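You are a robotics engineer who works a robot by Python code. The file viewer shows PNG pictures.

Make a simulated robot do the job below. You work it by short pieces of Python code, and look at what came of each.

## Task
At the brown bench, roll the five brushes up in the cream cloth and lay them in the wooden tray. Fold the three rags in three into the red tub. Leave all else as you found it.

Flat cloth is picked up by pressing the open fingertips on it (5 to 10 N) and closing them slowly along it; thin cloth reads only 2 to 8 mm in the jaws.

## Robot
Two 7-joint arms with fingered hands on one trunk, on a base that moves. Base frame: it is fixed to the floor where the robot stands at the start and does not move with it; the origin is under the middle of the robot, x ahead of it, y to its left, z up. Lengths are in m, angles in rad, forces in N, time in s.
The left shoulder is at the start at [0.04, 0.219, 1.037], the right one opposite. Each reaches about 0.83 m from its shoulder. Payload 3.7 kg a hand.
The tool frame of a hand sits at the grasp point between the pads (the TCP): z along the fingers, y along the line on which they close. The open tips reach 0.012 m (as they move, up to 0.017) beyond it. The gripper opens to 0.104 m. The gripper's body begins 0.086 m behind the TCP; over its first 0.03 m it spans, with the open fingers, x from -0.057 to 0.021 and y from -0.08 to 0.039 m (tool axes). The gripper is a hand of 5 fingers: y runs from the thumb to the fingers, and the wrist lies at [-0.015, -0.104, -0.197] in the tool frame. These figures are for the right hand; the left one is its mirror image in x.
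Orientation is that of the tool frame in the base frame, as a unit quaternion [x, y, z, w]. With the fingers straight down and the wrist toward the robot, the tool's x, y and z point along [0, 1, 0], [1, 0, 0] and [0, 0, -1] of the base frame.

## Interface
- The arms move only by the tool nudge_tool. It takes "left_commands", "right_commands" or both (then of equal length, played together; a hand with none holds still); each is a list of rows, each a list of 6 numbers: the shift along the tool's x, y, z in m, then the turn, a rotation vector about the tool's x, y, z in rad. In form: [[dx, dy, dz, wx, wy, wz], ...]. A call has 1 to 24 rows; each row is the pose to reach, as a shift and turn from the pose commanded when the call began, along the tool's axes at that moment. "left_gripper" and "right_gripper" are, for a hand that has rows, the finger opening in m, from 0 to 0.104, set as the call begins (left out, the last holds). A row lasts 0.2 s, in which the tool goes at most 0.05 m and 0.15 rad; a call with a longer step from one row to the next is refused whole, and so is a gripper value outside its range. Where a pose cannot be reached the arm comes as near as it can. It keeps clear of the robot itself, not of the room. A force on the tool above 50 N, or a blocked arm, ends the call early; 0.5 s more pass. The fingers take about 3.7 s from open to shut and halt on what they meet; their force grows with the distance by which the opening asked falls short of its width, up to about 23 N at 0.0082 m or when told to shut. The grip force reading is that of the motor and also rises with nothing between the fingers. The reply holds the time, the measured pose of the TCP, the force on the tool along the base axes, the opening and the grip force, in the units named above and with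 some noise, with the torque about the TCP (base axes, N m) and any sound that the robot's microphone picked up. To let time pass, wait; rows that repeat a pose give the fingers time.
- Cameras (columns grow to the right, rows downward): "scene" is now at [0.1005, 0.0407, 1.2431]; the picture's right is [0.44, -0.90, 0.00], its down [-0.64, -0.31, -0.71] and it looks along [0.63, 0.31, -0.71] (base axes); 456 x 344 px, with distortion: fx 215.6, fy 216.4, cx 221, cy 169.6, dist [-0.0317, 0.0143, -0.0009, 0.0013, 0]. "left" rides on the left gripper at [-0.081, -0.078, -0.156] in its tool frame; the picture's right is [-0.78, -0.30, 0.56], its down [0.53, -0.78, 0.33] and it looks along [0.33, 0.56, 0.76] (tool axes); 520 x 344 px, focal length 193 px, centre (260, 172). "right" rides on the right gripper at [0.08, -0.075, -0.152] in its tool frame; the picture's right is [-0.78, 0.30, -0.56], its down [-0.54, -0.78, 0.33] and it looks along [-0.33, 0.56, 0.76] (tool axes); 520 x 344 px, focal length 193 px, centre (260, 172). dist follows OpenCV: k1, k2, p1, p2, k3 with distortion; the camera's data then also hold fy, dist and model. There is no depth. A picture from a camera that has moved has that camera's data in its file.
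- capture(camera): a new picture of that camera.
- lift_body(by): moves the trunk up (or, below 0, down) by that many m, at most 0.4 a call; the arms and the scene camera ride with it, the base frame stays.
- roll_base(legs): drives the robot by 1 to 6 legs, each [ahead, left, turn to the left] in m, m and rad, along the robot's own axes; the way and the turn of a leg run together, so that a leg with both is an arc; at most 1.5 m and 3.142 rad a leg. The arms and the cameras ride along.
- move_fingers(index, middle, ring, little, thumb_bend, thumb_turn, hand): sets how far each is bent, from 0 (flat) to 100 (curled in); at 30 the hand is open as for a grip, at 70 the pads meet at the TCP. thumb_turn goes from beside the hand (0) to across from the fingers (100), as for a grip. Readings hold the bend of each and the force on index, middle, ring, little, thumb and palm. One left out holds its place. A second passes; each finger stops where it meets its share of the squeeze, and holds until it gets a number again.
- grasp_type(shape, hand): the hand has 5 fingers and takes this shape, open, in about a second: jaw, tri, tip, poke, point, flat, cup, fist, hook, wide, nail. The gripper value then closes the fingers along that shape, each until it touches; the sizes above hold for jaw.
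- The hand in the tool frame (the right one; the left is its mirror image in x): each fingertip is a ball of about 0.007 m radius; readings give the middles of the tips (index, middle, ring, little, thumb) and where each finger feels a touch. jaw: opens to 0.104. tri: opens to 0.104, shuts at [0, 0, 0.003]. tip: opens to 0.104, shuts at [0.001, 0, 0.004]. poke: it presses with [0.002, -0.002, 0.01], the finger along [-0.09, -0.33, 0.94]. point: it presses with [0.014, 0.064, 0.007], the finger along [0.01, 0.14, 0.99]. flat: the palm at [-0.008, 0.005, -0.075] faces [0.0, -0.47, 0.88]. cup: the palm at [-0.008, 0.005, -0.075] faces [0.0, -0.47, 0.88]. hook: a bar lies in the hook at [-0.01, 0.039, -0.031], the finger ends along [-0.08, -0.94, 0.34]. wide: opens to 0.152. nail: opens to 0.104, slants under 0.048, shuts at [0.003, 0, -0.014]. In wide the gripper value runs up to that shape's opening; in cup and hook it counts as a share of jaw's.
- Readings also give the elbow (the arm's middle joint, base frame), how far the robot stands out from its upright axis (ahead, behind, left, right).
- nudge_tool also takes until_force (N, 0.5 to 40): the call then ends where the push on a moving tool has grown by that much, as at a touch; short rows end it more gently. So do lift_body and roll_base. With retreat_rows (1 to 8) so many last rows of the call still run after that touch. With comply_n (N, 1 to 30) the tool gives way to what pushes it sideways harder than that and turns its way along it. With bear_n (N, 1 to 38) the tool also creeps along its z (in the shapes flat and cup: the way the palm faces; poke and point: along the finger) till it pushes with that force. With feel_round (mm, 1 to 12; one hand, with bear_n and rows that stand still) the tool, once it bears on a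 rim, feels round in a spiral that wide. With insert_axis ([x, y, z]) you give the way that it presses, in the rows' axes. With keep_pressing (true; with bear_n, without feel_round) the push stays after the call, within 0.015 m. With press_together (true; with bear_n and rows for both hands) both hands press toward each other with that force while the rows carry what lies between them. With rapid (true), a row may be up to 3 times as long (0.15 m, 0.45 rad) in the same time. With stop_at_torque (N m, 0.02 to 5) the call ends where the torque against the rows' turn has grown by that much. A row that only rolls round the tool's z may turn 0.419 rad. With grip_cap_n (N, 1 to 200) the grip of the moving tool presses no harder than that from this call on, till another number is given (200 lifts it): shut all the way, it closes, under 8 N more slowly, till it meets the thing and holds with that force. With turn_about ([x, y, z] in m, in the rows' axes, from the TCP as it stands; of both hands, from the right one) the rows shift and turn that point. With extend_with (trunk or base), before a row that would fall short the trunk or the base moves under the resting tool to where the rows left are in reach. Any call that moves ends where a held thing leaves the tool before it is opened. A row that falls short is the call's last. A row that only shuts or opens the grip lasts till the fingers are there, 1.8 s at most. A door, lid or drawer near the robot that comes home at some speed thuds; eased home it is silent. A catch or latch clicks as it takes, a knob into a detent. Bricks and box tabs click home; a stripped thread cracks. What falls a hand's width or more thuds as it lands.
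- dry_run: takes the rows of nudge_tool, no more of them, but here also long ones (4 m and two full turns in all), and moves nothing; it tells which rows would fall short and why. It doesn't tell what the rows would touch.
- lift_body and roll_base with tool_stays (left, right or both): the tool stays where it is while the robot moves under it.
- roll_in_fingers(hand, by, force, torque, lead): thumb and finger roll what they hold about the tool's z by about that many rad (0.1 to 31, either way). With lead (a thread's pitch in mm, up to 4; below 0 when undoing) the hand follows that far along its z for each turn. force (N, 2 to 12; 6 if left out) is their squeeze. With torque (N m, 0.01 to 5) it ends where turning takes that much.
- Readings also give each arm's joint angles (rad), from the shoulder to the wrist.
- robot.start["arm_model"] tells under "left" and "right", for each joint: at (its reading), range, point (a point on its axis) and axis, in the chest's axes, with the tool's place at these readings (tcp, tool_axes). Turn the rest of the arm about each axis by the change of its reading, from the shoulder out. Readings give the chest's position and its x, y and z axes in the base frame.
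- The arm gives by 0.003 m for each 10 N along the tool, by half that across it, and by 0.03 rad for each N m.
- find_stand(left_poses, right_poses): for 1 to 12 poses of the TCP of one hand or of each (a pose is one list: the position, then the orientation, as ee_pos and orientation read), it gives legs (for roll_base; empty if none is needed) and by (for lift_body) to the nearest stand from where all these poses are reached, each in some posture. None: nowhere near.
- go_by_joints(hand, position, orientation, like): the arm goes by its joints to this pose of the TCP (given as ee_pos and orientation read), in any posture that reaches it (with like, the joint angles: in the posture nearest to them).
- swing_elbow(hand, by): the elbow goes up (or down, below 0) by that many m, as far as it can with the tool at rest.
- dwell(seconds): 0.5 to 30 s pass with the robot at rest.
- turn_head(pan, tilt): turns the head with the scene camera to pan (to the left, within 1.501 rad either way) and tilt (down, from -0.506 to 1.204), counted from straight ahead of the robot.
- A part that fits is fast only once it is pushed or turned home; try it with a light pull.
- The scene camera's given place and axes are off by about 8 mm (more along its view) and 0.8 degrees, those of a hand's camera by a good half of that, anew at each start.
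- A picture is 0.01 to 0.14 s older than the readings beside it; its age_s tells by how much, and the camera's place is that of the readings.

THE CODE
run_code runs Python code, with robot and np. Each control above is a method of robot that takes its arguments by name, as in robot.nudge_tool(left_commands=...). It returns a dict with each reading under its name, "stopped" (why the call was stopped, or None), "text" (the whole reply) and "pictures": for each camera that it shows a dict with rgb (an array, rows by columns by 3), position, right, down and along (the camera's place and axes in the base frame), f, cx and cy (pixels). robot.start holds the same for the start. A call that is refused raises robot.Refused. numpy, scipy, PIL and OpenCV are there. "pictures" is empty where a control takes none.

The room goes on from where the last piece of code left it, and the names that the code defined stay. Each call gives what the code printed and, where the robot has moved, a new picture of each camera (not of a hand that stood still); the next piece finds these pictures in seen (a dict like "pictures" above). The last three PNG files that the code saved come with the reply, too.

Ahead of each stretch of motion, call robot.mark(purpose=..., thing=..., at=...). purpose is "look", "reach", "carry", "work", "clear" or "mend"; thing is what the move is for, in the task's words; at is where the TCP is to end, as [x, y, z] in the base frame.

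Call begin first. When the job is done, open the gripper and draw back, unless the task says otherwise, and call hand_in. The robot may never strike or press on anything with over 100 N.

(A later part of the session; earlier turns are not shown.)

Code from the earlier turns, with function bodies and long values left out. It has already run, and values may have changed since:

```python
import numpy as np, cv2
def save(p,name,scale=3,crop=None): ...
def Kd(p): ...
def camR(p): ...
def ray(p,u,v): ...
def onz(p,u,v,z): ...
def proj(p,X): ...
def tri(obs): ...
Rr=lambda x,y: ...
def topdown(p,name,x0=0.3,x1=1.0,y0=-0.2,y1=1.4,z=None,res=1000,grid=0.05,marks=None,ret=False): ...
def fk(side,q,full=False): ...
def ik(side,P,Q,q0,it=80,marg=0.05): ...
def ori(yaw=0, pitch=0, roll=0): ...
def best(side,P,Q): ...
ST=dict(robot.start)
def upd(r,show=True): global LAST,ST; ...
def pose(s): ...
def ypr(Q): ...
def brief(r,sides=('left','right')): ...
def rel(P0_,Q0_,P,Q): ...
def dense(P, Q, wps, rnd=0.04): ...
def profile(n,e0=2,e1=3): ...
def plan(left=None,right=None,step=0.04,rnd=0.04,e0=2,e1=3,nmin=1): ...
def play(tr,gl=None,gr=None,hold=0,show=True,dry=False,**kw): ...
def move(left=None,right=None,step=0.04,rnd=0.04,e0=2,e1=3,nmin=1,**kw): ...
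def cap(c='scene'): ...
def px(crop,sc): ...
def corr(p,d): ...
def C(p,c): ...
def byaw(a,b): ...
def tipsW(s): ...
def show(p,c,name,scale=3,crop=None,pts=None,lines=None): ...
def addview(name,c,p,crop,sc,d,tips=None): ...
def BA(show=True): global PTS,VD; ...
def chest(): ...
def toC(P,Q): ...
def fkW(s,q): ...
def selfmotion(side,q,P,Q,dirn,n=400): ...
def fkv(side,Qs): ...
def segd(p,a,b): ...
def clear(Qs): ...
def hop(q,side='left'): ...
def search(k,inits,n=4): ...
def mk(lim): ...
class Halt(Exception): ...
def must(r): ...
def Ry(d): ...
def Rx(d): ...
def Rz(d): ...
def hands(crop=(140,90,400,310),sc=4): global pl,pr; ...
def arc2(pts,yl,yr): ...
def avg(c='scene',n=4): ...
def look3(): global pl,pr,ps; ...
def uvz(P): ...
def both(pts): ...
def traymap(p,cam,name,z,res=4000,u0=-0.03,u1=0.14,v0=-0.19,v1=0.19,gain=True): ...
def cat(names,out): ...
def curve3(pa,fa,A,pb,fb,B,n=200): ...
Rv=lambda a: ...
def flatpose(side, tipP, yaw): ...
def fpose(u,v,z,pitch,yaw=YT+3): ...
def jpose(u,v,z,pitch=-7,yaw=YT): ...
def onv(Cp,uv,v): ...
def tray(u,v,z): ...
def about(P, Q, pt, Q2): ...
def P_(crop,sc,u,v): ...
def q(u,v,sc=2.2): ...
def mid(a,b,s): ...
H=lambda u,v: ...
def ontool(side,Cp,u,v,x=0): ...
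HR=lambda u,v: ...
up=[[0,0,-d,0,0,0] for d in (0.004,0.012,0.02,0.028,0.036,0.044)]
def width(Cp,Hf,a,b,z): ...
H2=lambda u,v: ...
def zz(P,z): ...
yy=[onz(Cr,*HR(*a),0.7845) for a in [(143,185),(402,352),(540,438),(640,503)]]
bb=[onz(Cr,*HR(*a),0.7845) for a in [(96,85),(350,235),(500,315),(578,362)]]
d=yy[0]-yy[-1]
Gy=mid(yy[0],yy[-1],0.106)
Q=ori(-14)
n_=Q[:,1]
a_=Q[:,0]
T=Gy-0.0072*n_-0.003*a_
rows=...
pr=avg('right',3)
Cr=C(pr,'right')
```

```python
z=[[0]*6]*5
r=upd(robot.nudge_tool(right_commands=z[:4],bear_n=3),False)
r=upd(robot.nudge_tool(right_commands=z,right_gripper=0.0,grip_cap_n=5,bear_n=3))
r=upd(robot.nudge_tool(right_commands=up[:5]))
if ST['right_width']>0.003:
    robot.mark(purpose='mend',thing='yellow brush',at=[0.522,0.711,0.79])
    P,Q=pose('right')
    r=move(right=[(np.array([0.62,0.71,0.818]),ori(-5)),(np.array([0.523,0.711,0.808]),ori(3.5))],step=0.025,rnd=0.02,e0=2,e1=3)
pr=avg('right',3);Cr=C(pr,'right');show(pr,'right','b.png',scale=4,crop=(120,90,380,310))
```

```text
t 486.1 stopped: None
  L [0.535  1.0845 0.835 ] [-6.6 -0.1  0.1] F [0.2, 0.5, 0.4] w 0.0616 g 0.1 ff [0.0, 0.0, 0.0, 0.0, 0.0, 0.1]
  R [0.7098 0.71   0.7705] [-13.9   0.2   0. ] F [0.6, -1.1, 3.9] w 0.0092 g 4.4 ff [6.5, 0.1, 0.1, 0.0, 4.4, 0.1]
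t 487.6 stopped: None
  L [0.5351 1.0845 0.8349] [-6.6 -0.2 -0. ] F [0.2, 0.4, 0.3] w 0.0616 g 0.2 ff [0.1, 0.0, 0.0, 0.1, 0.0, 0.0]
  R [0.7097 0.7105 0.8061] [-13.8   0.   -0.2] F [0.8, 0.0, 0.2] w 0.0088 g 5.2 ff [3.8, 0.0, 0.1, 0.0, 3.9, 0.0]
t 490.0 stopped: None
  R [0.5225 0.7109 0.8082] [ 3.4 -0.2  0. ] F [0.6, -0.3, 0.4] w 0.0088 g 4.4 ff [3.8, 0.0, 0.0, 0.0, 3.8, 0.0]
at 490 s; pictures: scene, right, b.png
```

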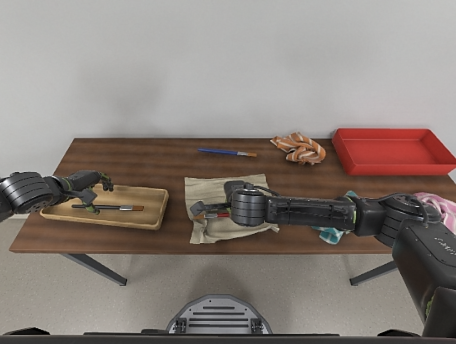

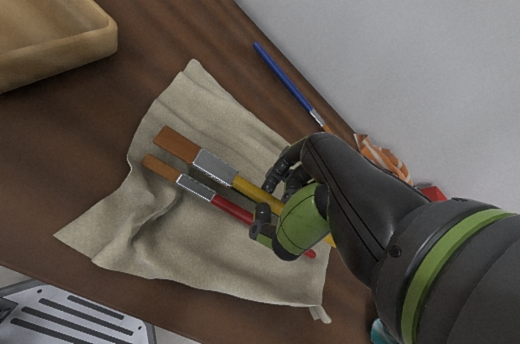

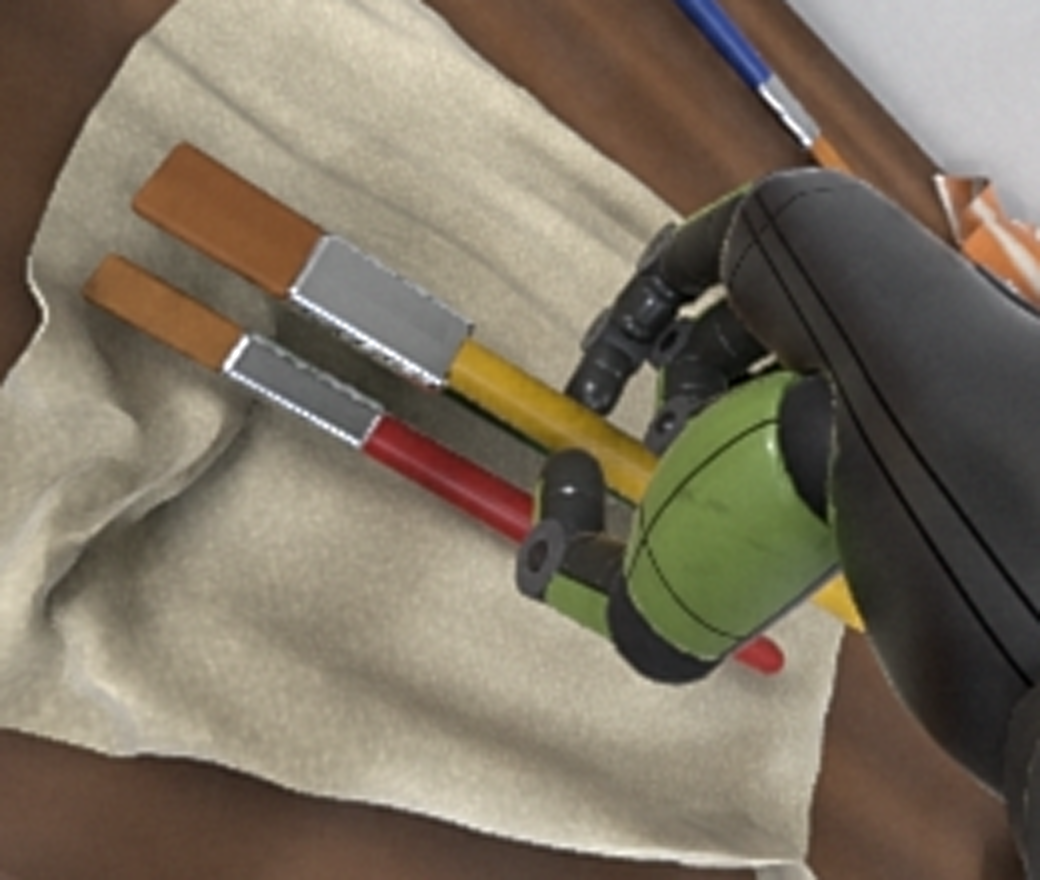

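```python
P,Q=pose('right')
zy=P[2]+0.0135
yy=[onz(Cr,*HR(*a),zy) for a in [(158,173),(458,364),(640,478),(835,600)]]
rr=[onz(Cr,*HR(*a),z_) for a,z_ in [((100,275),0.792),((372,436),0.790),((520,518),0.789),((778,660),0.787)]]
print(np.round(yy,4),np.round(rr,4))
for v in (yy,rr):
    d=v[0]-v[-1];print(np.degrees(np.arctan2(-d[0],d[1])),np.linalg.norm(d))
```

```text
[[0.5141 0.8205 0.8217]
 [0.5179 0.7502 0.8217]
 [0.5214 0.6959 0.8217]
 [0.526  0.6233 0.8217]] [[0.5023 0.8207 0.792 ]
 [0.5059 0.7523 0.79  ]
 [0.5095 0.7067 0.789 ]
 [0.5176 0.605  0.787 ]]
3.450866345410237 0.19755782648550516
4.068896525329148 0.21626522600312126
at 490 s; pictures: none, as the robot has not moved
```

```python
T=np.array([P[0]+0.0018,P[1],0.7895]);Qy=ori(3.7)
r=move(right=[(zz(T,0.798),Qy),(T,Qy)],step=0.005,rnd=0.002,e0=1,e1=2)
pr=avg('right',2);show(pr,'right','a.png',scale=4,crop=(120,90,380,310))
r=upd(robot.nudge_tool(right_commands=[[0,0,-0.001,0,0,0]]*3,right_gripper=0.025))
pr=avg('right',2);show(pr,'right','b.png',scale=4,crop=(120,90,380,310))
```

```text
t 491.4 stopped: None
  R [0.525  0.7111 0.7898] [ 3.7 -0.1 -0.2] F [0.7, 0.3, 0.6] w 0.0088 g 4.7 ff [3.8, 0.0, 0.0, 0.1, 3.8, 0.0]
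t 493.1 stopped: None
  L [0.5351 1.0844 0.8349] [-6.6 -0.2 -0. ] F [0.2, 0.5, 0.3] w 0.0616 g 0.1 ff [0.0, 0.1, 0.1, 0.0, 0.0, 0.0]
  R [0.5249 0.7106 0.7909] [ 3.7 -0.1 -0.1] F [0.7, 0.0, 0.4] w 0.0252 g 0.0 ff [0.0, 0.0, 0.0, 0.1, 0.1, 0.1]
at 493 s; pictures: scene, right, a.png, b.png
```

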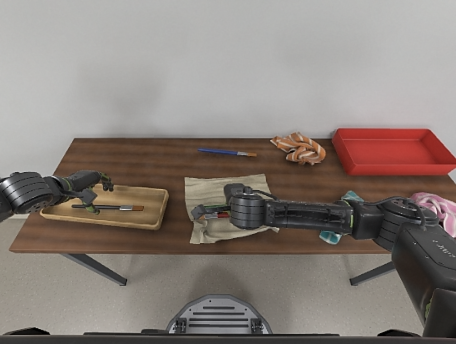

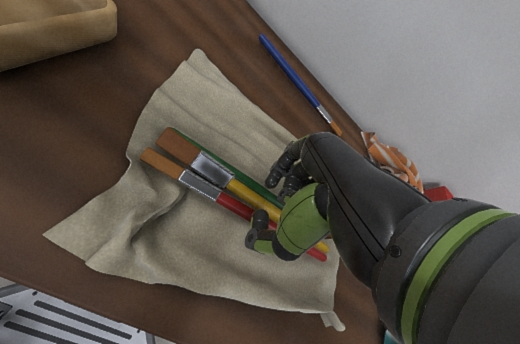

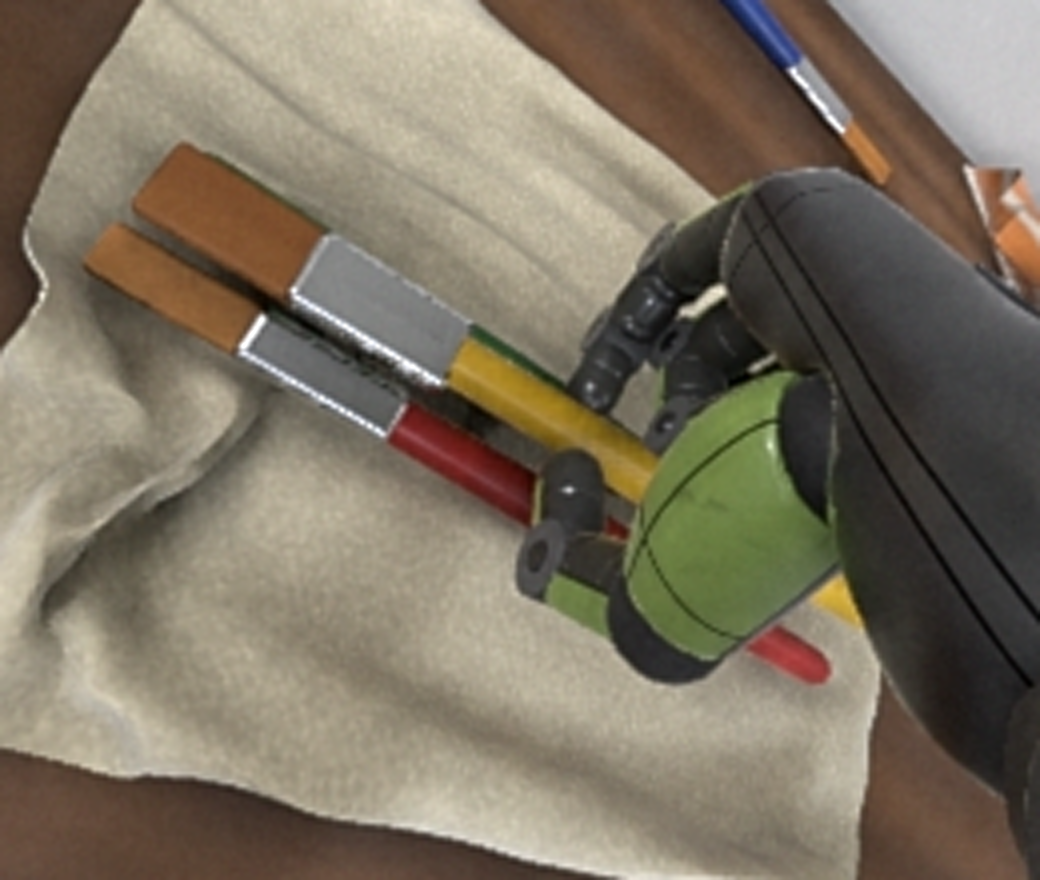

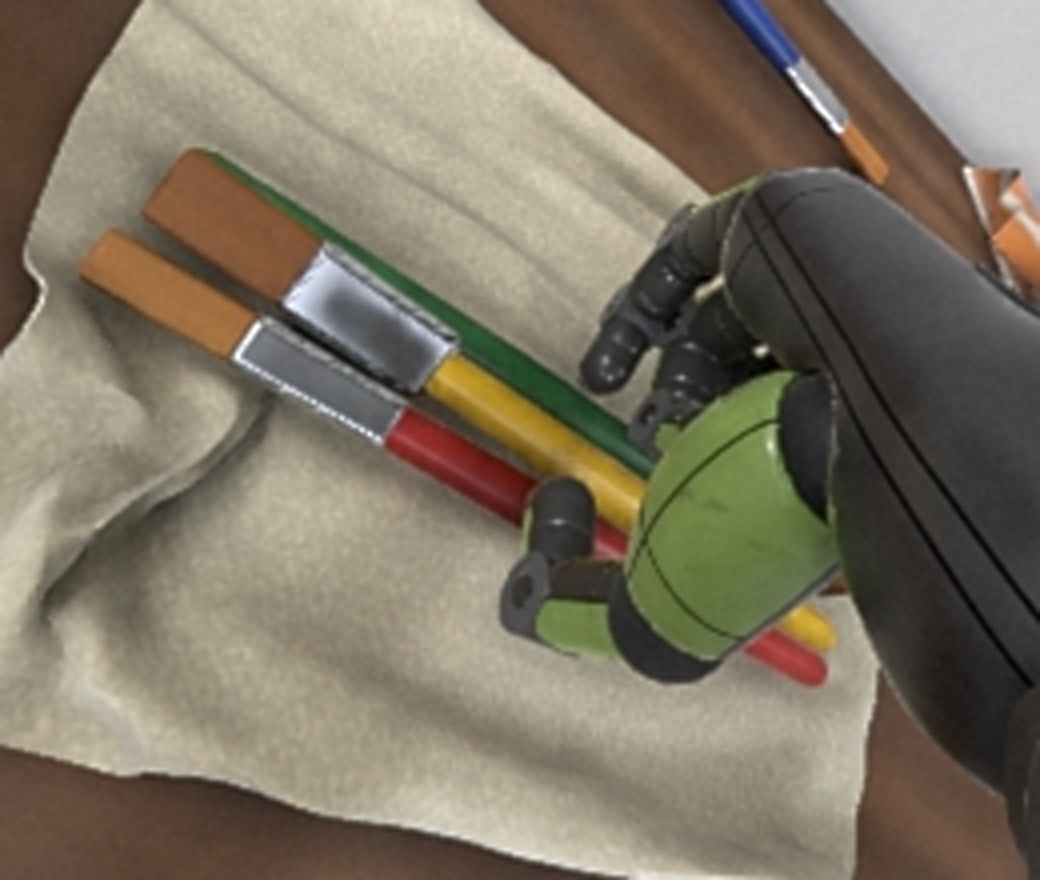

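```python
P,Q=pose('right')
Gb=mid(bb[0],bb[-1],0.112);Qb=ori(-8.5)
T=Gb-Qb@np.array([0.003,0.001,0])
robot.mark(purpose='mend',thing='blue brush',at=zz(T,0.771).tolist())
r=move(right=[(zz(P,0.818),Q),(zz(T-[0.02,0,0],0.818),Qb),(zz(T,0.797),Qb)],step=0.035,rnd=0.015,e0=1,e1=3)
pr=avg('right',3);Cr=C(pr,'right');show(pr,'right','b.png',scale=4,crop=(120,90,380,310))
p=avg('scene',4);Cs=C(p,'scene')
topdown(Cs,'t.png',0.38,0.85,0.5,1.0,z=0.79,res=2200)
```

```text
t 495.9 stopped: None
  R [0.759  0.715  0.7972] [-8.8  0.1 -0.1] F [0.4, 0.0, 0.6] w 0.0252 g 0.0 ff [0.0, 0.0, 0.0, 0.0, 0.0, 0.0]
at 496 s; pictures: scene, right, b.png, t.png
```

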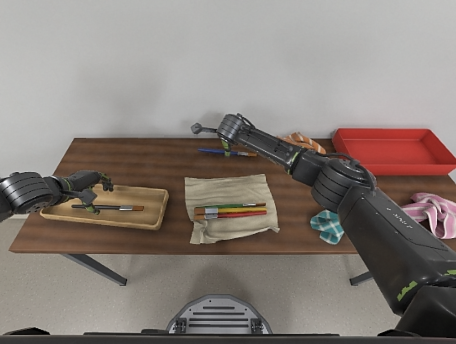

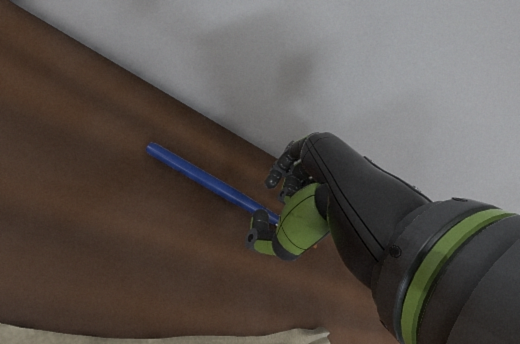

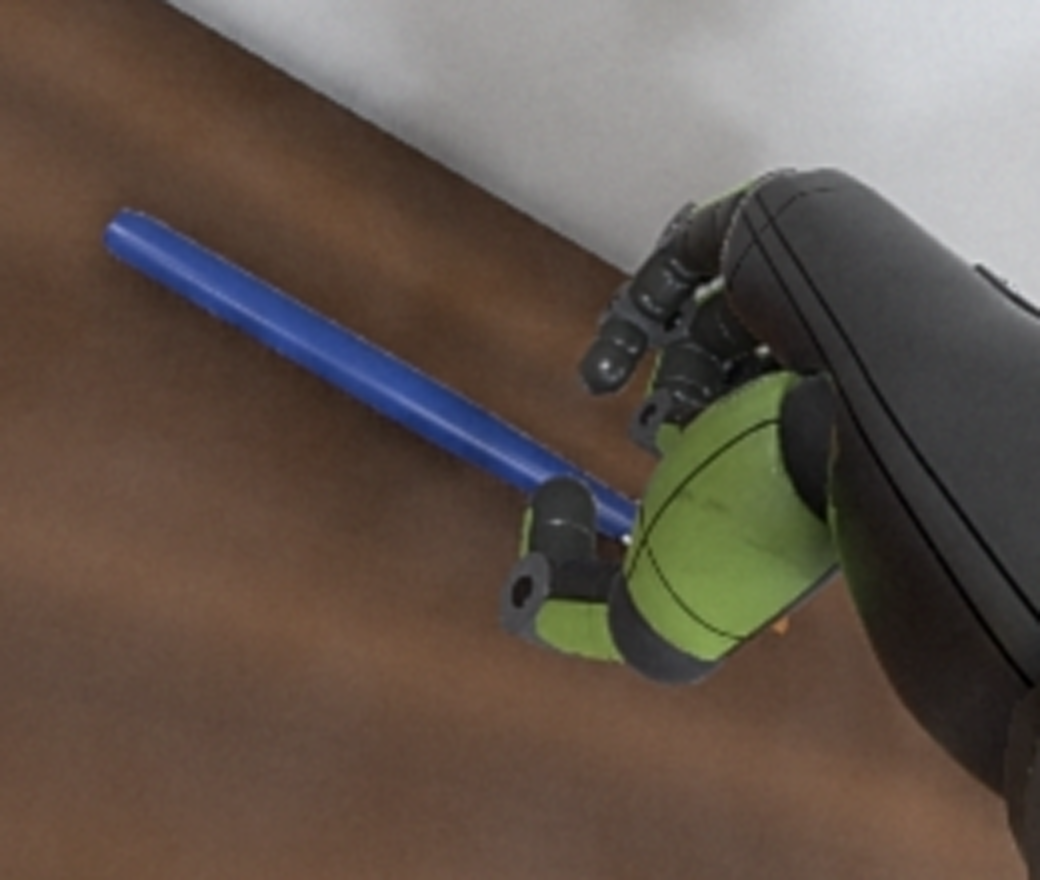

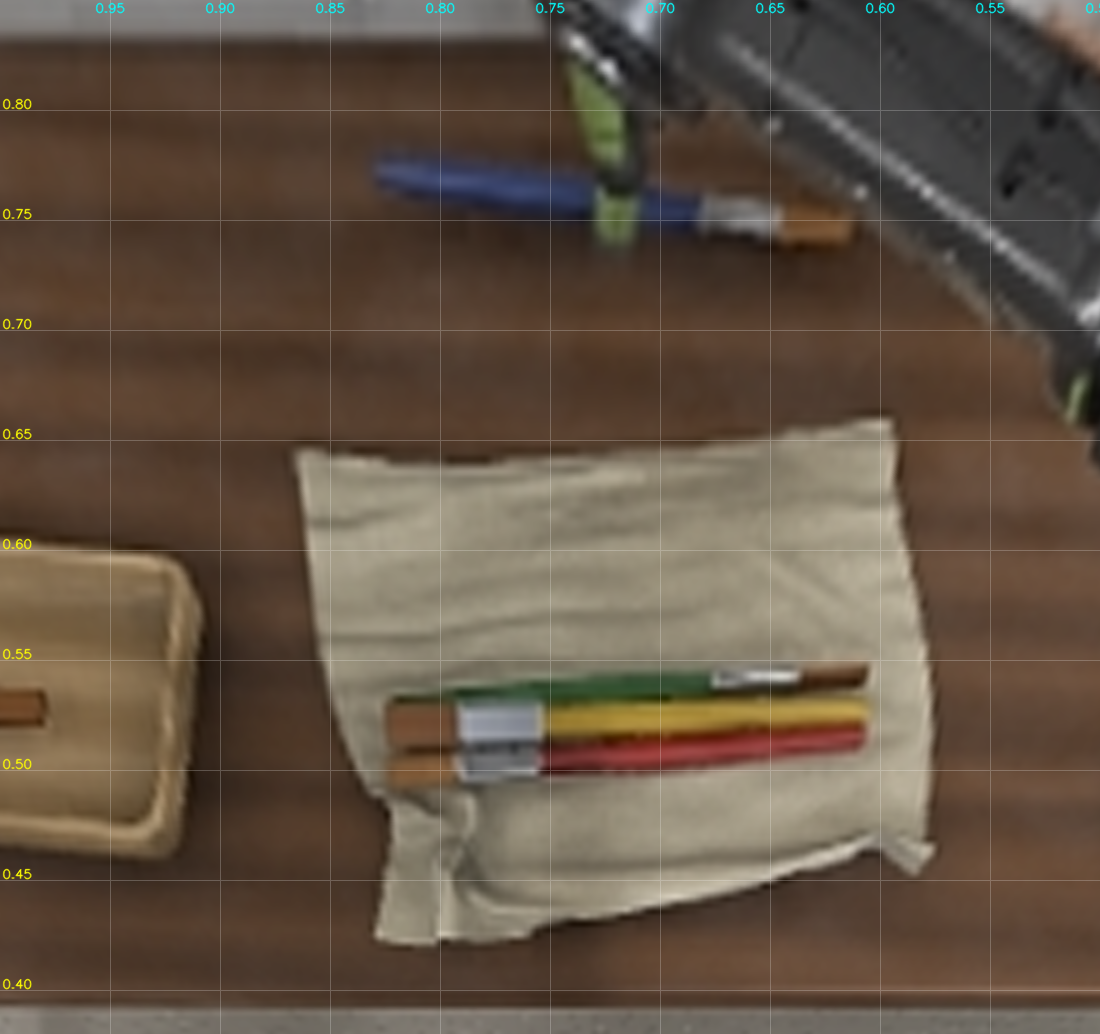

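```python
bb=[onz(Cr,*HR(*a),0.7845) for a in [(112,228),(350,368),(520,462),(632,520)]]
pl=avg('left',3);Cl=C(pl,'left')
bk=[onz(Cl,*H2(*a),0.7945) for a in [(898,326),(662,486),(430,635),(280,740)]]
print(np.round(bb,4),np.round(bk,4))
def yawof(v):
    d=v[0]-v[-1]; d=d*np.sign(d[1]); return np.degrees(np.arctan2(-d[0],d[1]))
yb,yk=yawof(bb),yawof(bk);print(yb,yk,np.linalg.norm(bk[0]-bk[-1]))
Gb=mid(bb[0],bb[-1],0.111);Gk=mid(bk[0],bk[-1],0.104)
Qb=ori(yb);Qk=ori(yk)
Tb=Gb-Qb@np.array([0.003,0.001,0]);Tk=Gk-Qk@np.array([0,0.001,0])
print(Tb,Tk,uvz(Tk))
r=move(left=[(zz(Tk,0.826),Qk)],right=[(zz(Tb,0.790),Qb)],step=0.004,gl=0.028,nmin=5,hold=1)
r=move(left=[(zz(Tk,0.8025),Qk)],right=[(zz(Tb,0.7735),Qb)],step=0.008,e0=1,e1=2)
r=upd(robot.nudge_tool(left_commands=z,right_commands=z,bear_n=2.5))
hands()
```

```text
[[0.7718 0.829  0.7845]
 [0.7633 0.771  0.7845]
 [0.7574 0.7207 0.7845]
 [0.7539 0.682  0.7845]] [[0.5262 0.978  0.7945]
 [0.5286 1.0472 0.7945]
 [0.5337 1.1306 0.7945]
 [0.5353 1.1975 0.7945]]
-6.956948425627469 -2.3697075219739125 0.21962261896391977
[0.757  0.716  0.7845] [0.5295 1.082  0.7945] [ 0.0469 -0.0112  0.7945]
t 497.8 stopped: None
  L [0.5293 1.0826 0.8261] [-2.6 -0.1  0.1] F [0.4, 0.5, 0.2] w 0.0272 g 0.1 ff [0.0, 0.0, 0.1, 0.0, 0.2, 0.1]
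  R [0.7571 0.7169 0.7908] [-6.7 -0.1  0.1] F [0.8, 0.1, 0.8] w 0.0252 g 0.0 ff [0.0, 0.1, 0.0, 0.1, 0.1, 0.1]
t 499.0 stopped: None
  L [0.5302 1.0815 0.8023] [-2.1 -0.2 -0. ] F [0.2, 0.5, 0.3] w 0.0272 g 0.0 ff [0.0, 0.0, 0.0, 0.0, 0.0, 0.1]
  R [0.7572 0.7154 0.7729] [-6.7 -0.2  0.2] F [0.8, 0.2, 0.7] w 0.0252 g 0.0 ff [0.0, 0.0, 0.1, 0.0, 0.1, 0.0]
t 500.3 stopped: None
  L [0.5298 1.0815 0.7995] [-2.1 -0.2 -0. ] F [-0.2, 0.3, 3.5] w 0.0272 g 0.0 ff [0.3, 0.0, 0.0, 0.1, 2.8, 0.0]
  R [0.7571 0.7159 0.7693] [-6.8 -0.1  0.1] F [1.0, -0.3, 1.7] w 0.0252 g 0.1 ff [0.7, 0.1, 0.0, 0.1, 0.4, 0.0]
at 500 s; pictures: scene, right, left, a.png, b.png
```

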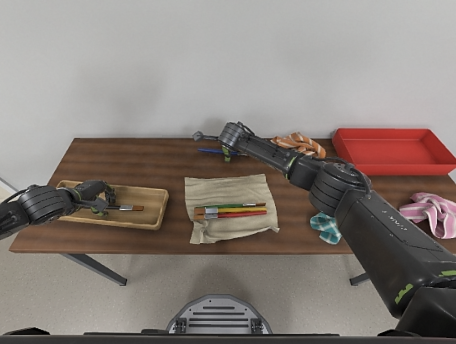

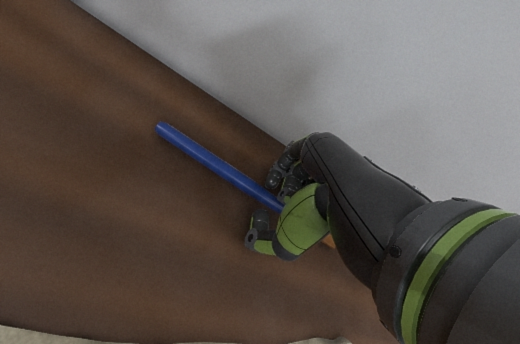

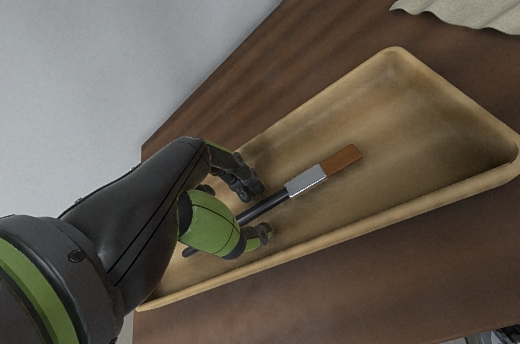

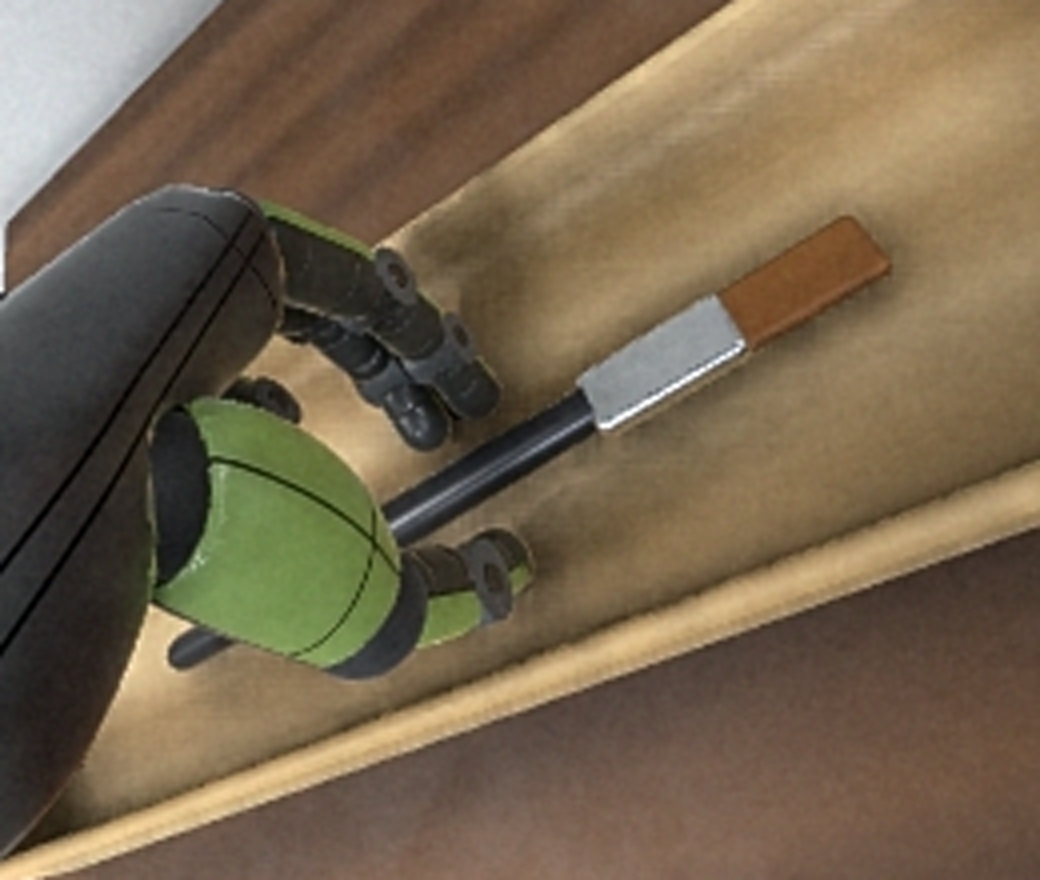

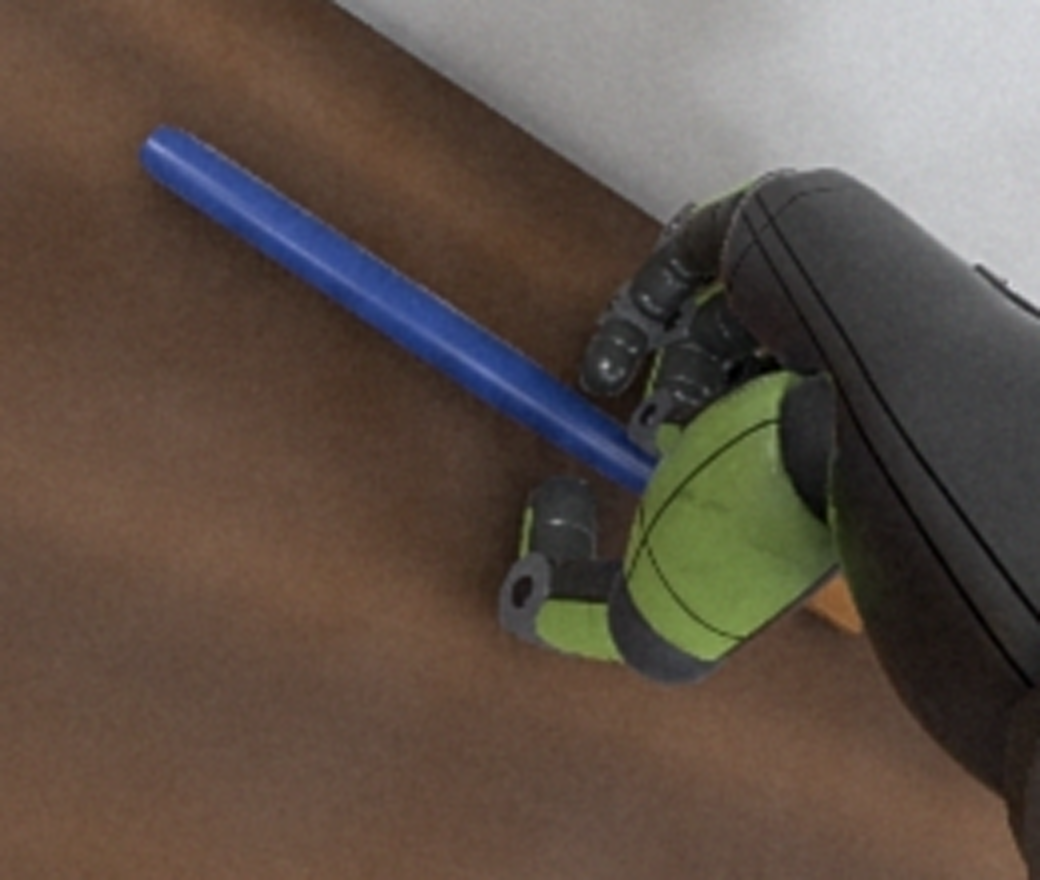

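```python
r=upd(robot.nudge_tool(right_commands=z,right_gripper=0.0,grip_cap_n=5,bear_n=3),False)
r=upd(robot.nudge_tool(left_commands=[[0,0,-0.0008,0,0,0]]*5,left_gripper=0.0,grip_cap_n=6),False)
r=upd(robot.nudge_tool(left_commands=up,right_commands=up))
if ST['right_width']>0.003 and ST['left_width']>0.003:
    robot.mark(purpose='mend',thing='blue brush',at=[0.53,0.711,0.79])
    Pl,Ql=pose('left')
    r=move(right=[(np.array([0.62,0.711,0.822]),ori(-2)),(np.array([0.530,0.711,0.812]),ori(3.7))],left=[(Pl+[0,-0.02,0.025],Ql),(np.array([0.52,1.01,0.872]),ori(1))],step=0.03,rnd=0.02,e0=2,e1=3)
pr=avg('right',3);Cr=C(pr,'right');show(pr,'right','b.png',scale=4,crop=(120,90,380,310))
```

```text
t 506.1 stopped: None
  L [0.5292 1.0815 0.8433] [-2.1 -0.1 -0.1] F [0.0, 0.5, -0.1] w 0.0068 g 5.9 ff [3.5, 3.2, 0.1, 0.1, 6.6, 0.0]
  R [0.7566 0.7155 0.8126] [-6.8 -0.1  0.1] F [0.9, -0.1, 0.4] w 0.0084 g 5.1 ff [4.0, 0.0, 0.0, 0.0, 4.0, 0.1]
t 509.2 stopped: None
  L [0.5205 1.0104 0.8716] [ 0.8 -0.1 -0.4] F [0.1, 0.7, 0.2] w 0.0068 g 5.9 ff [3.6, 3.2, 0.1, 0.1, 6.6, 0.0]
  R [0.5309 0.7109 0.8111] [ 3.6 -0.  -0.2] F [0.8, 0.0, 0.2] w 0.0082 g 5.3 ff [4.0, 0.0, 0.1, 0.0, 4.1, 0.1]
at 509 s; pictures: scene, right, left, b.png
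```

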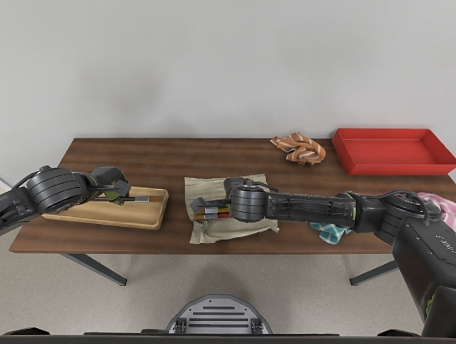

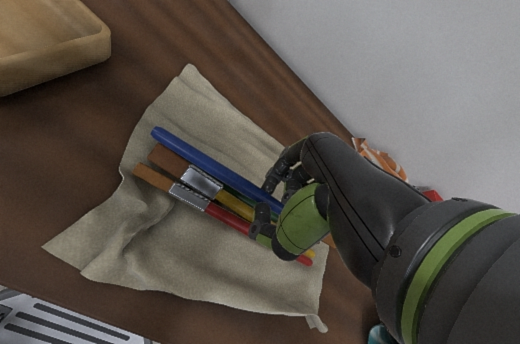

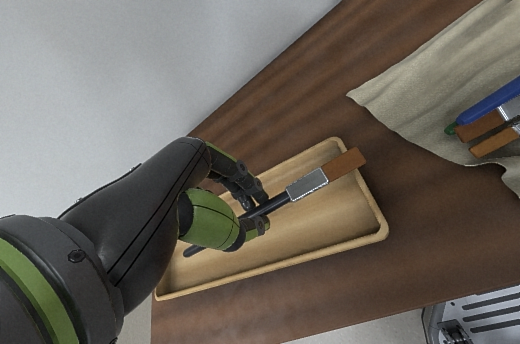

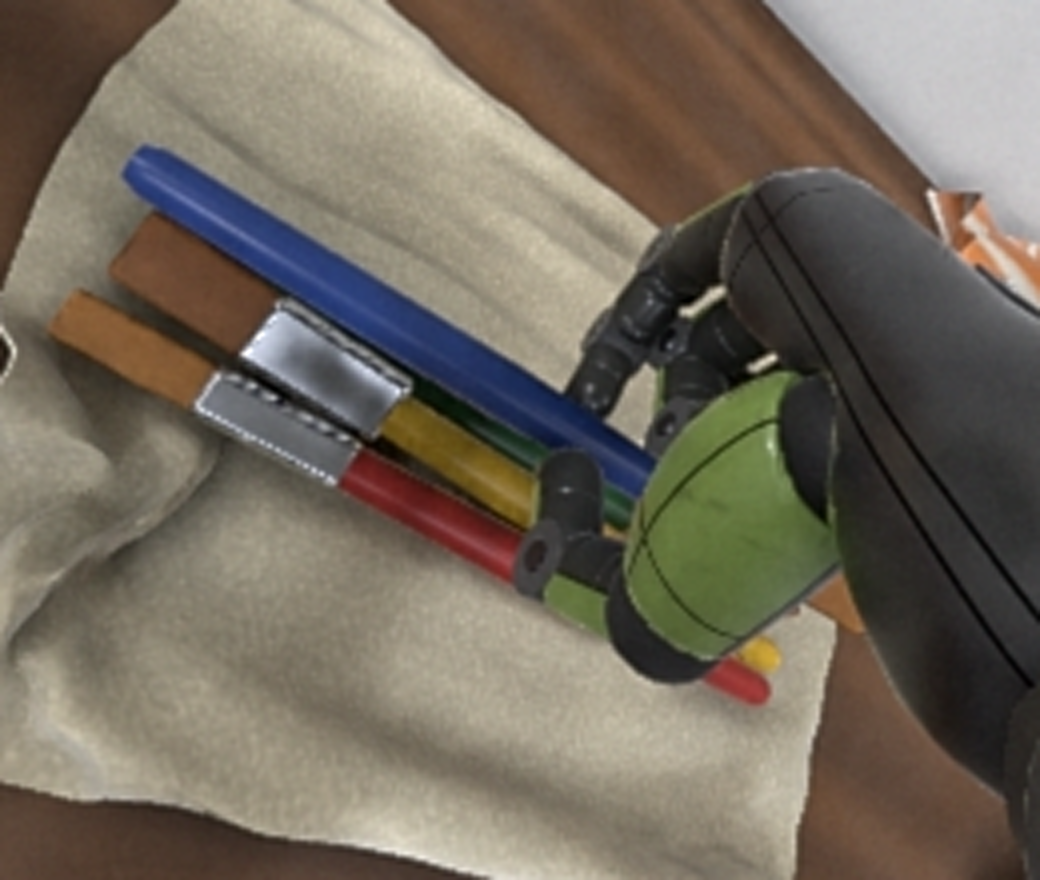

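```python
P,Q=pose('right')
bb=[onz(Cr,*HR(*a),P[2]+0.0145) for a in [(131,165),(450,352),(640,466),(835,600)]]
yy=[onz(Cr,*HR(*a),z_) for a,z_ in [((133,243),0.799),((393,420),0.793),((520,497),0.791),((775,658),0.787)]]
print(np.round(bb,4),np.round(yy,4),yawof(bb),yawof(yy))
fx=lambda v,y:np.interp(y,[a[1] for a in v][::-1],[a[0] for a in v][::-1])
dx=fx(yy,0.71)+0.0055-fx(bb,0.71);print(dx)
T=np.array([P[0]+dx,P[1]-0.002,0.792]);Qy=ori(3.6+np.clip(yawof(yy)-yawof(bb),-2,2))
r=move(right=[(zz(T,0.80),Qy),(T,Qy)],step=0.005,rnd=0.002,e0=1,e1=2)
pr=avg('right',2);show(pr,'right','a.png',scale=4,crop=(120,90,380,310))
```

```text
[[0.5195 0.8244 0.8256]
 [0.5268 0.7532 0.8256]
 [0.532  0.6974 0.8256]
 [0.5341 0.6239 0.8256]] [[0.5187 0.8195 0.799 ]
 [0.5206 0.7495 0.793 ]
 [0.5233 0.7084 0.791 ]
 [0.5279 0.603  0.787 ]] 4.169218675843514 2.440486150819722
-0.0020858357041402265
t 510.5 stopped: None
  R [0.5285 0.7093 0.792 ] [2.1 0.  0.3] F [0.5, 0.4, 0.7] w 0.0082 g 5.0 ff [4.0, 0.1, 0.0, 0.0, 4.1, 0.1]
at 511 s; pictures: scene, right, a.png
```

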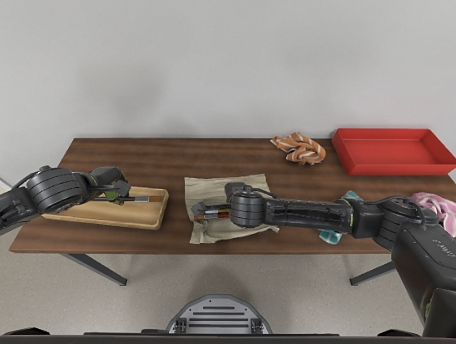

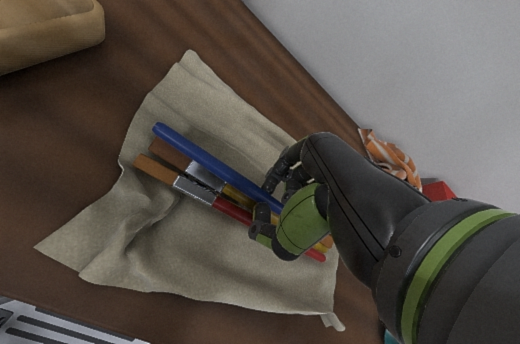

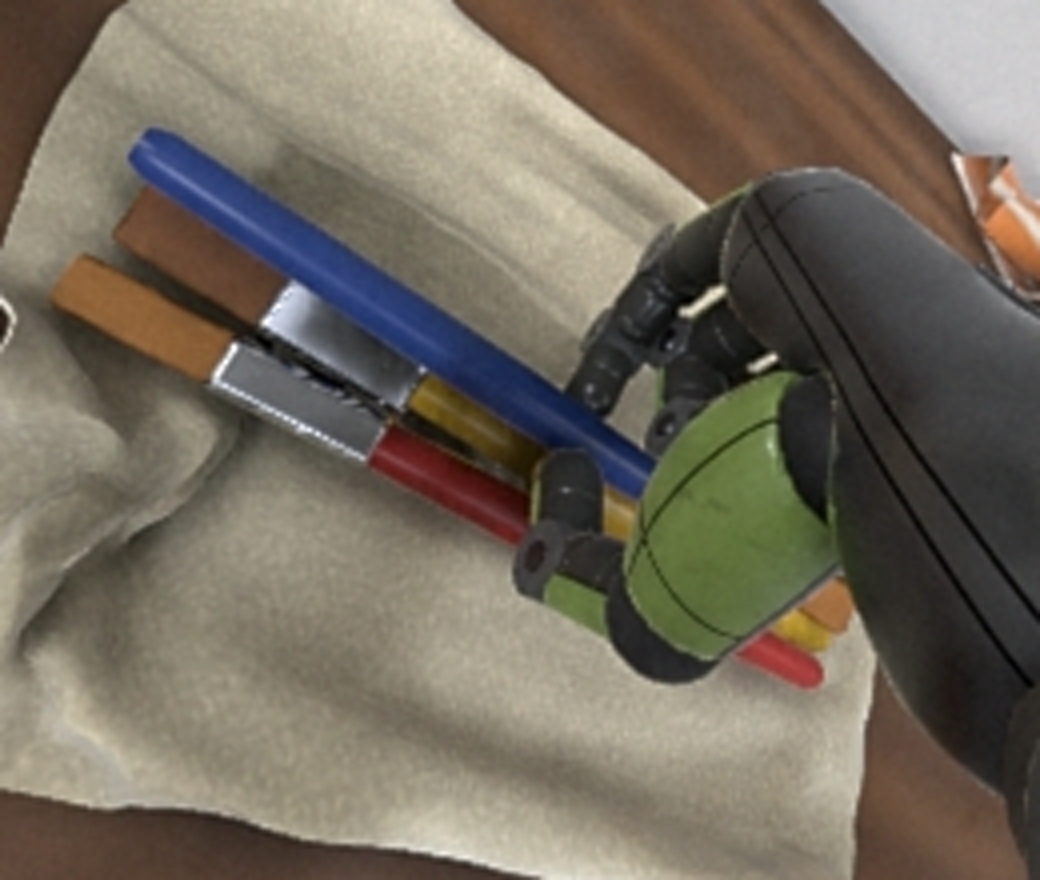

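```python
r=upd(robot.nudge_tool(right_commands=[[0,0,0.0015,0,0,0]]),False)
r=upd(robot.nudge_tool(right_commands=[[0,0,0,0,0,0]]*3,right_gripper=0.026))
P,Q=pose('right')
robot.mark(purpose='mend',thing='black brush',at=[0.517,0.708,0.81])
r=move(right=[(zz(P,0.825),Q),(np.array([0.50,0.58,0.86]),ori(30))],step=0.03,rnd=0.015,e0=1,e1=0,show=False)
r=move(right=[(np.array([0.48,0.46,0.90]),ori(75))],left=[(np.array([0.517,0.80,0.865]),ori(3)),(np.array([0.516,0.708,0.838]),ori(4.5))],step=0.035,rnd=0.04,e0=1)
pl=avg('left',3);Cl=C(pl,'left');show(pl,'left','a.png',scale=4,crop=(140,80,420,320))
```

```text
t 512.7 stopped: None
  L [0.5205 1.0105 0.8716] [ 0.8 -0.1 -0.4] F [0.1, 0.7, 0.2] w 0.0048 g 6.1 ff [3.5, 2.8, 0.1, 0.1, 6.2, 0.1]
  R [0.5281 0.709  0.7901] [2.1 0.  0.3] F [0.7, 0.2, 0.6] w 0.0264 g 0.1 ff [0.0, 0.0, 0.0, 0.1, 0.1, 0.0]
t 517.9 stopped: None
  L [0.5168 0.7087 0.8369] [4.5 0.1 0.4] F [0.1, 0.6, 0.1] w 0.0068 g 5.8 ff [3.3, 3.2, 0.0, 0.0, 6.4, 0.1]
  R [0.4796 0.4599 0.8989] [74.9  0.1  0.2] F [0.8, -0.4, 0.6] w 0.0264 g 0.1 ff [0.0, 0.0, 0.0, 0.0, 0.1, 0.0]
at 518 s; pictures: scene, right, left, a.png
```

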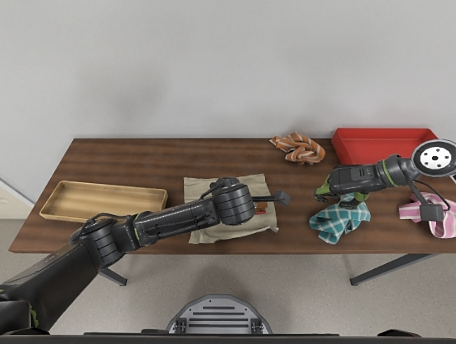

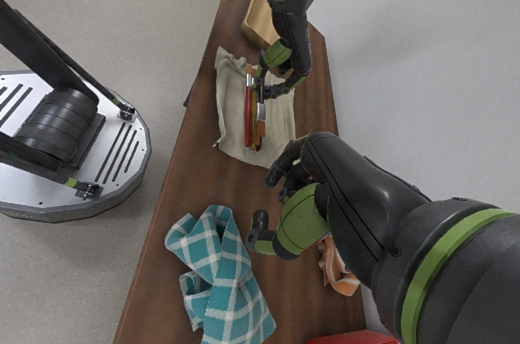

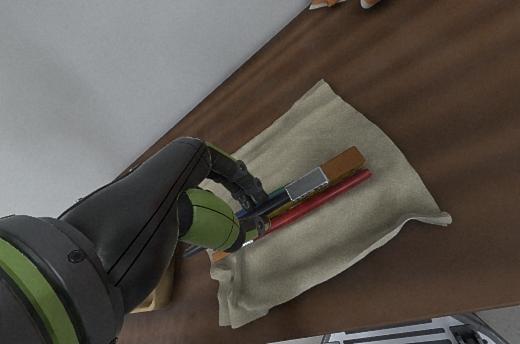

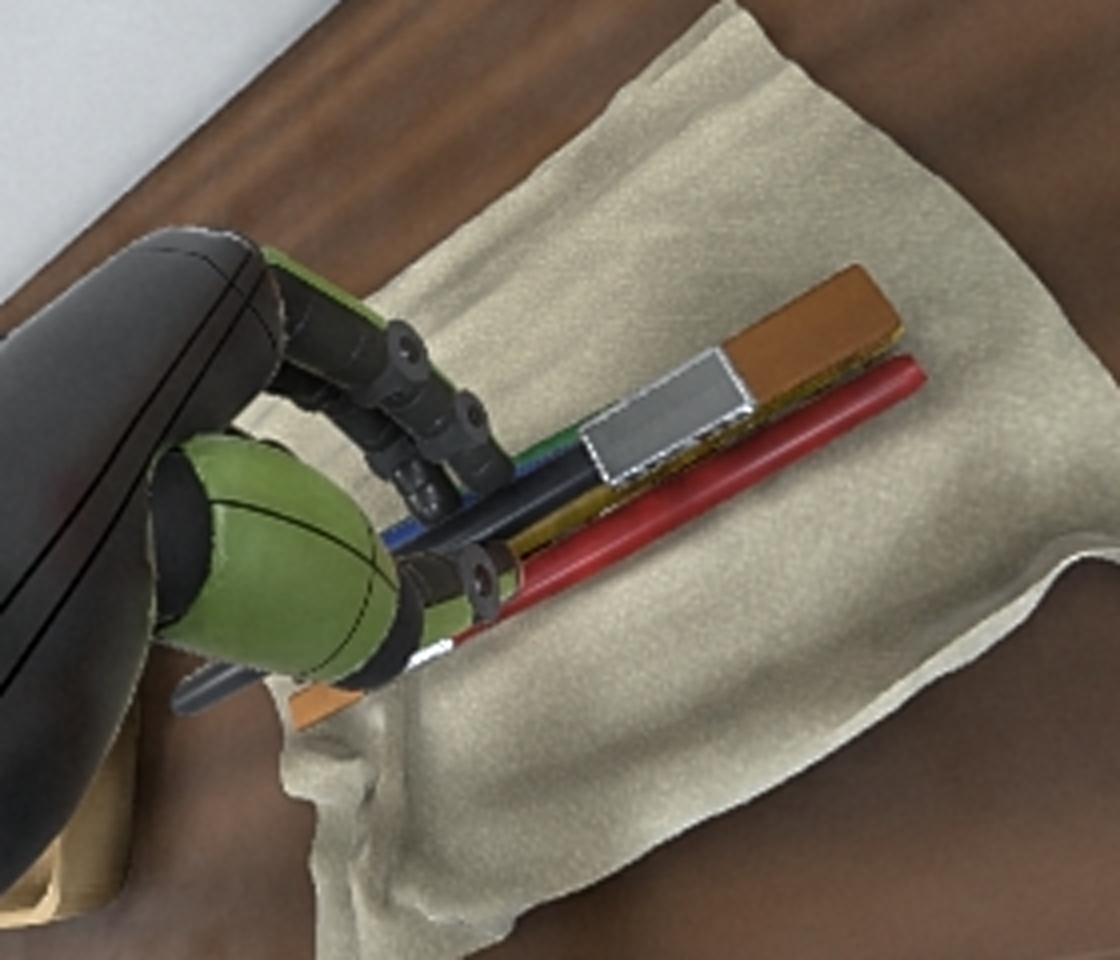

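```python
P,Q=pose('left')
kk=[onz(Cl,*H2(*a),P[2]-0.0035) for a in [(882,295),(595,462),(480,527),(180,703)]]
rr=[onz(Cl,*H2(*a),z_) for a,z_ in [((920,368),0.7905),((700,482),0.7915),((530,588),0.7925),((295,712),0.795)]]
print(np.round(kk,4),np.round(rr,4),yawof(kk),yawof(rr))
pr=avg('right',4);show(pr,'right','b.png',scale=8,crop=(205,40,305,175))
```

```text
[[0.5198 0.6041 0.8334]
 [0.5157 0.6724 0.8334]
 [0.5142 0.7061 0.8334]
 [0.507  0.8207 0.8334]] [[0.519  0.603  0.7905]
 [0.5161 0.662  0.7915]
 [0.5086 0.719  0.7925]
 [0.5024 0.8138 0.795 ]] 3.365509215052467 4.507994651795537
at 518 s; pictures: b.png
```

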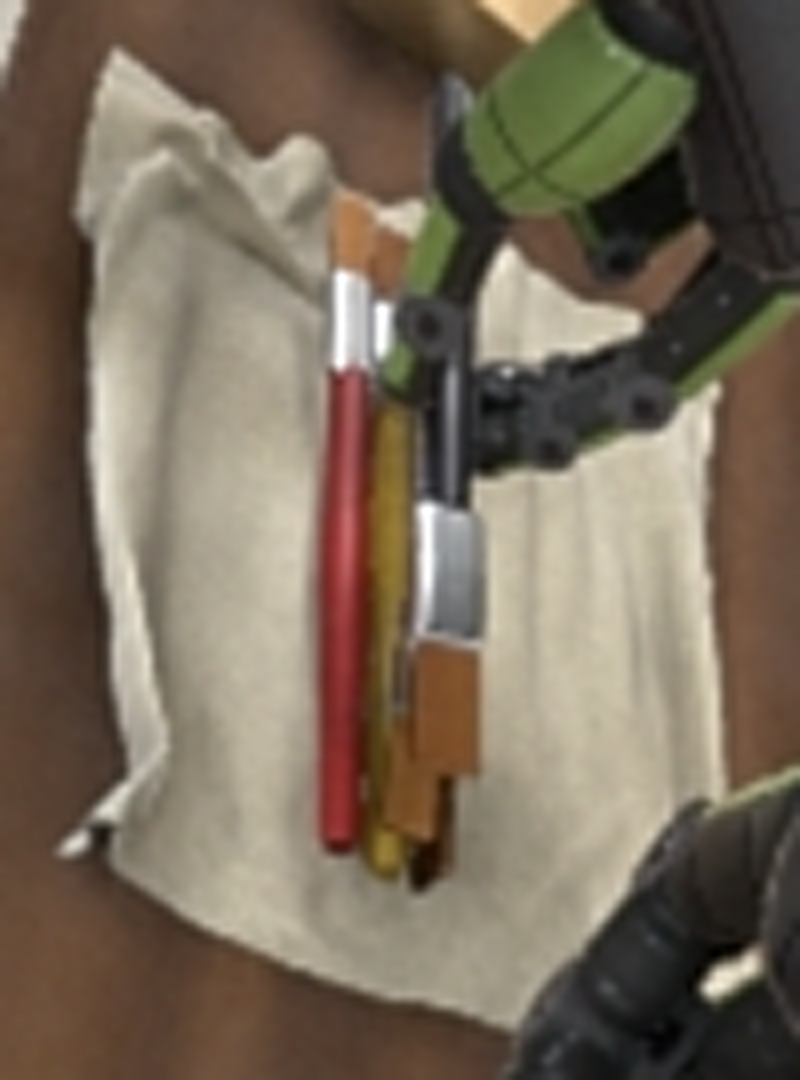

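```python
Qk=Rz(5.2)@Ry(-20)@ori(0)
held=Q.T@(np.array([0.5140,0.7085,0.8334])-P)
tgt=np.array([0.5170,0.7085,0.8125])
T=tgt-Qk@held
r=move(left=[(T+[0,0,0.008],Qk)],step=0.006,e0=1,e1=1)
r=move(left=[(T+[0,0,-0.002],Qk)],step=0.002,e0=0,e1=0,until_force=1.2)
pr=avg('right',4);show(pr,'right','b.png',scale=8,crop=(205,40,305,175))
pl=avg('left',3);Cl=C(pl,'left');show(pl,'left','a.png',scale=4,crop=(140,80,420,320))
```

```text
t 522.4 stopped: None
  L [0.519  0.7088 0.8247] [ 5.2 20.2 -0.3] F [0.2, 0.0, 0.2] w 0.0068 g 6.3 ff [3.3, 3.3, 0.0, 0.0, 6.4, 0.0]
t 524.2 stopped: stopped in row 5 (left hand): the force on the tool changed by as much as was asked; the commanded pose now lies on the row's line, as far along as the tool got
  L [0.5181 0.7087 0.8158] [ 5.2 20.  -0.2] F [0.4, 0.0, 0.9] w 0.0068 g 6.1 ff [4.0, 3.1, 0.1, 0.0, 6.2, 0.1]
at 524 s; pictures: scene, left, b.png, a.png
```

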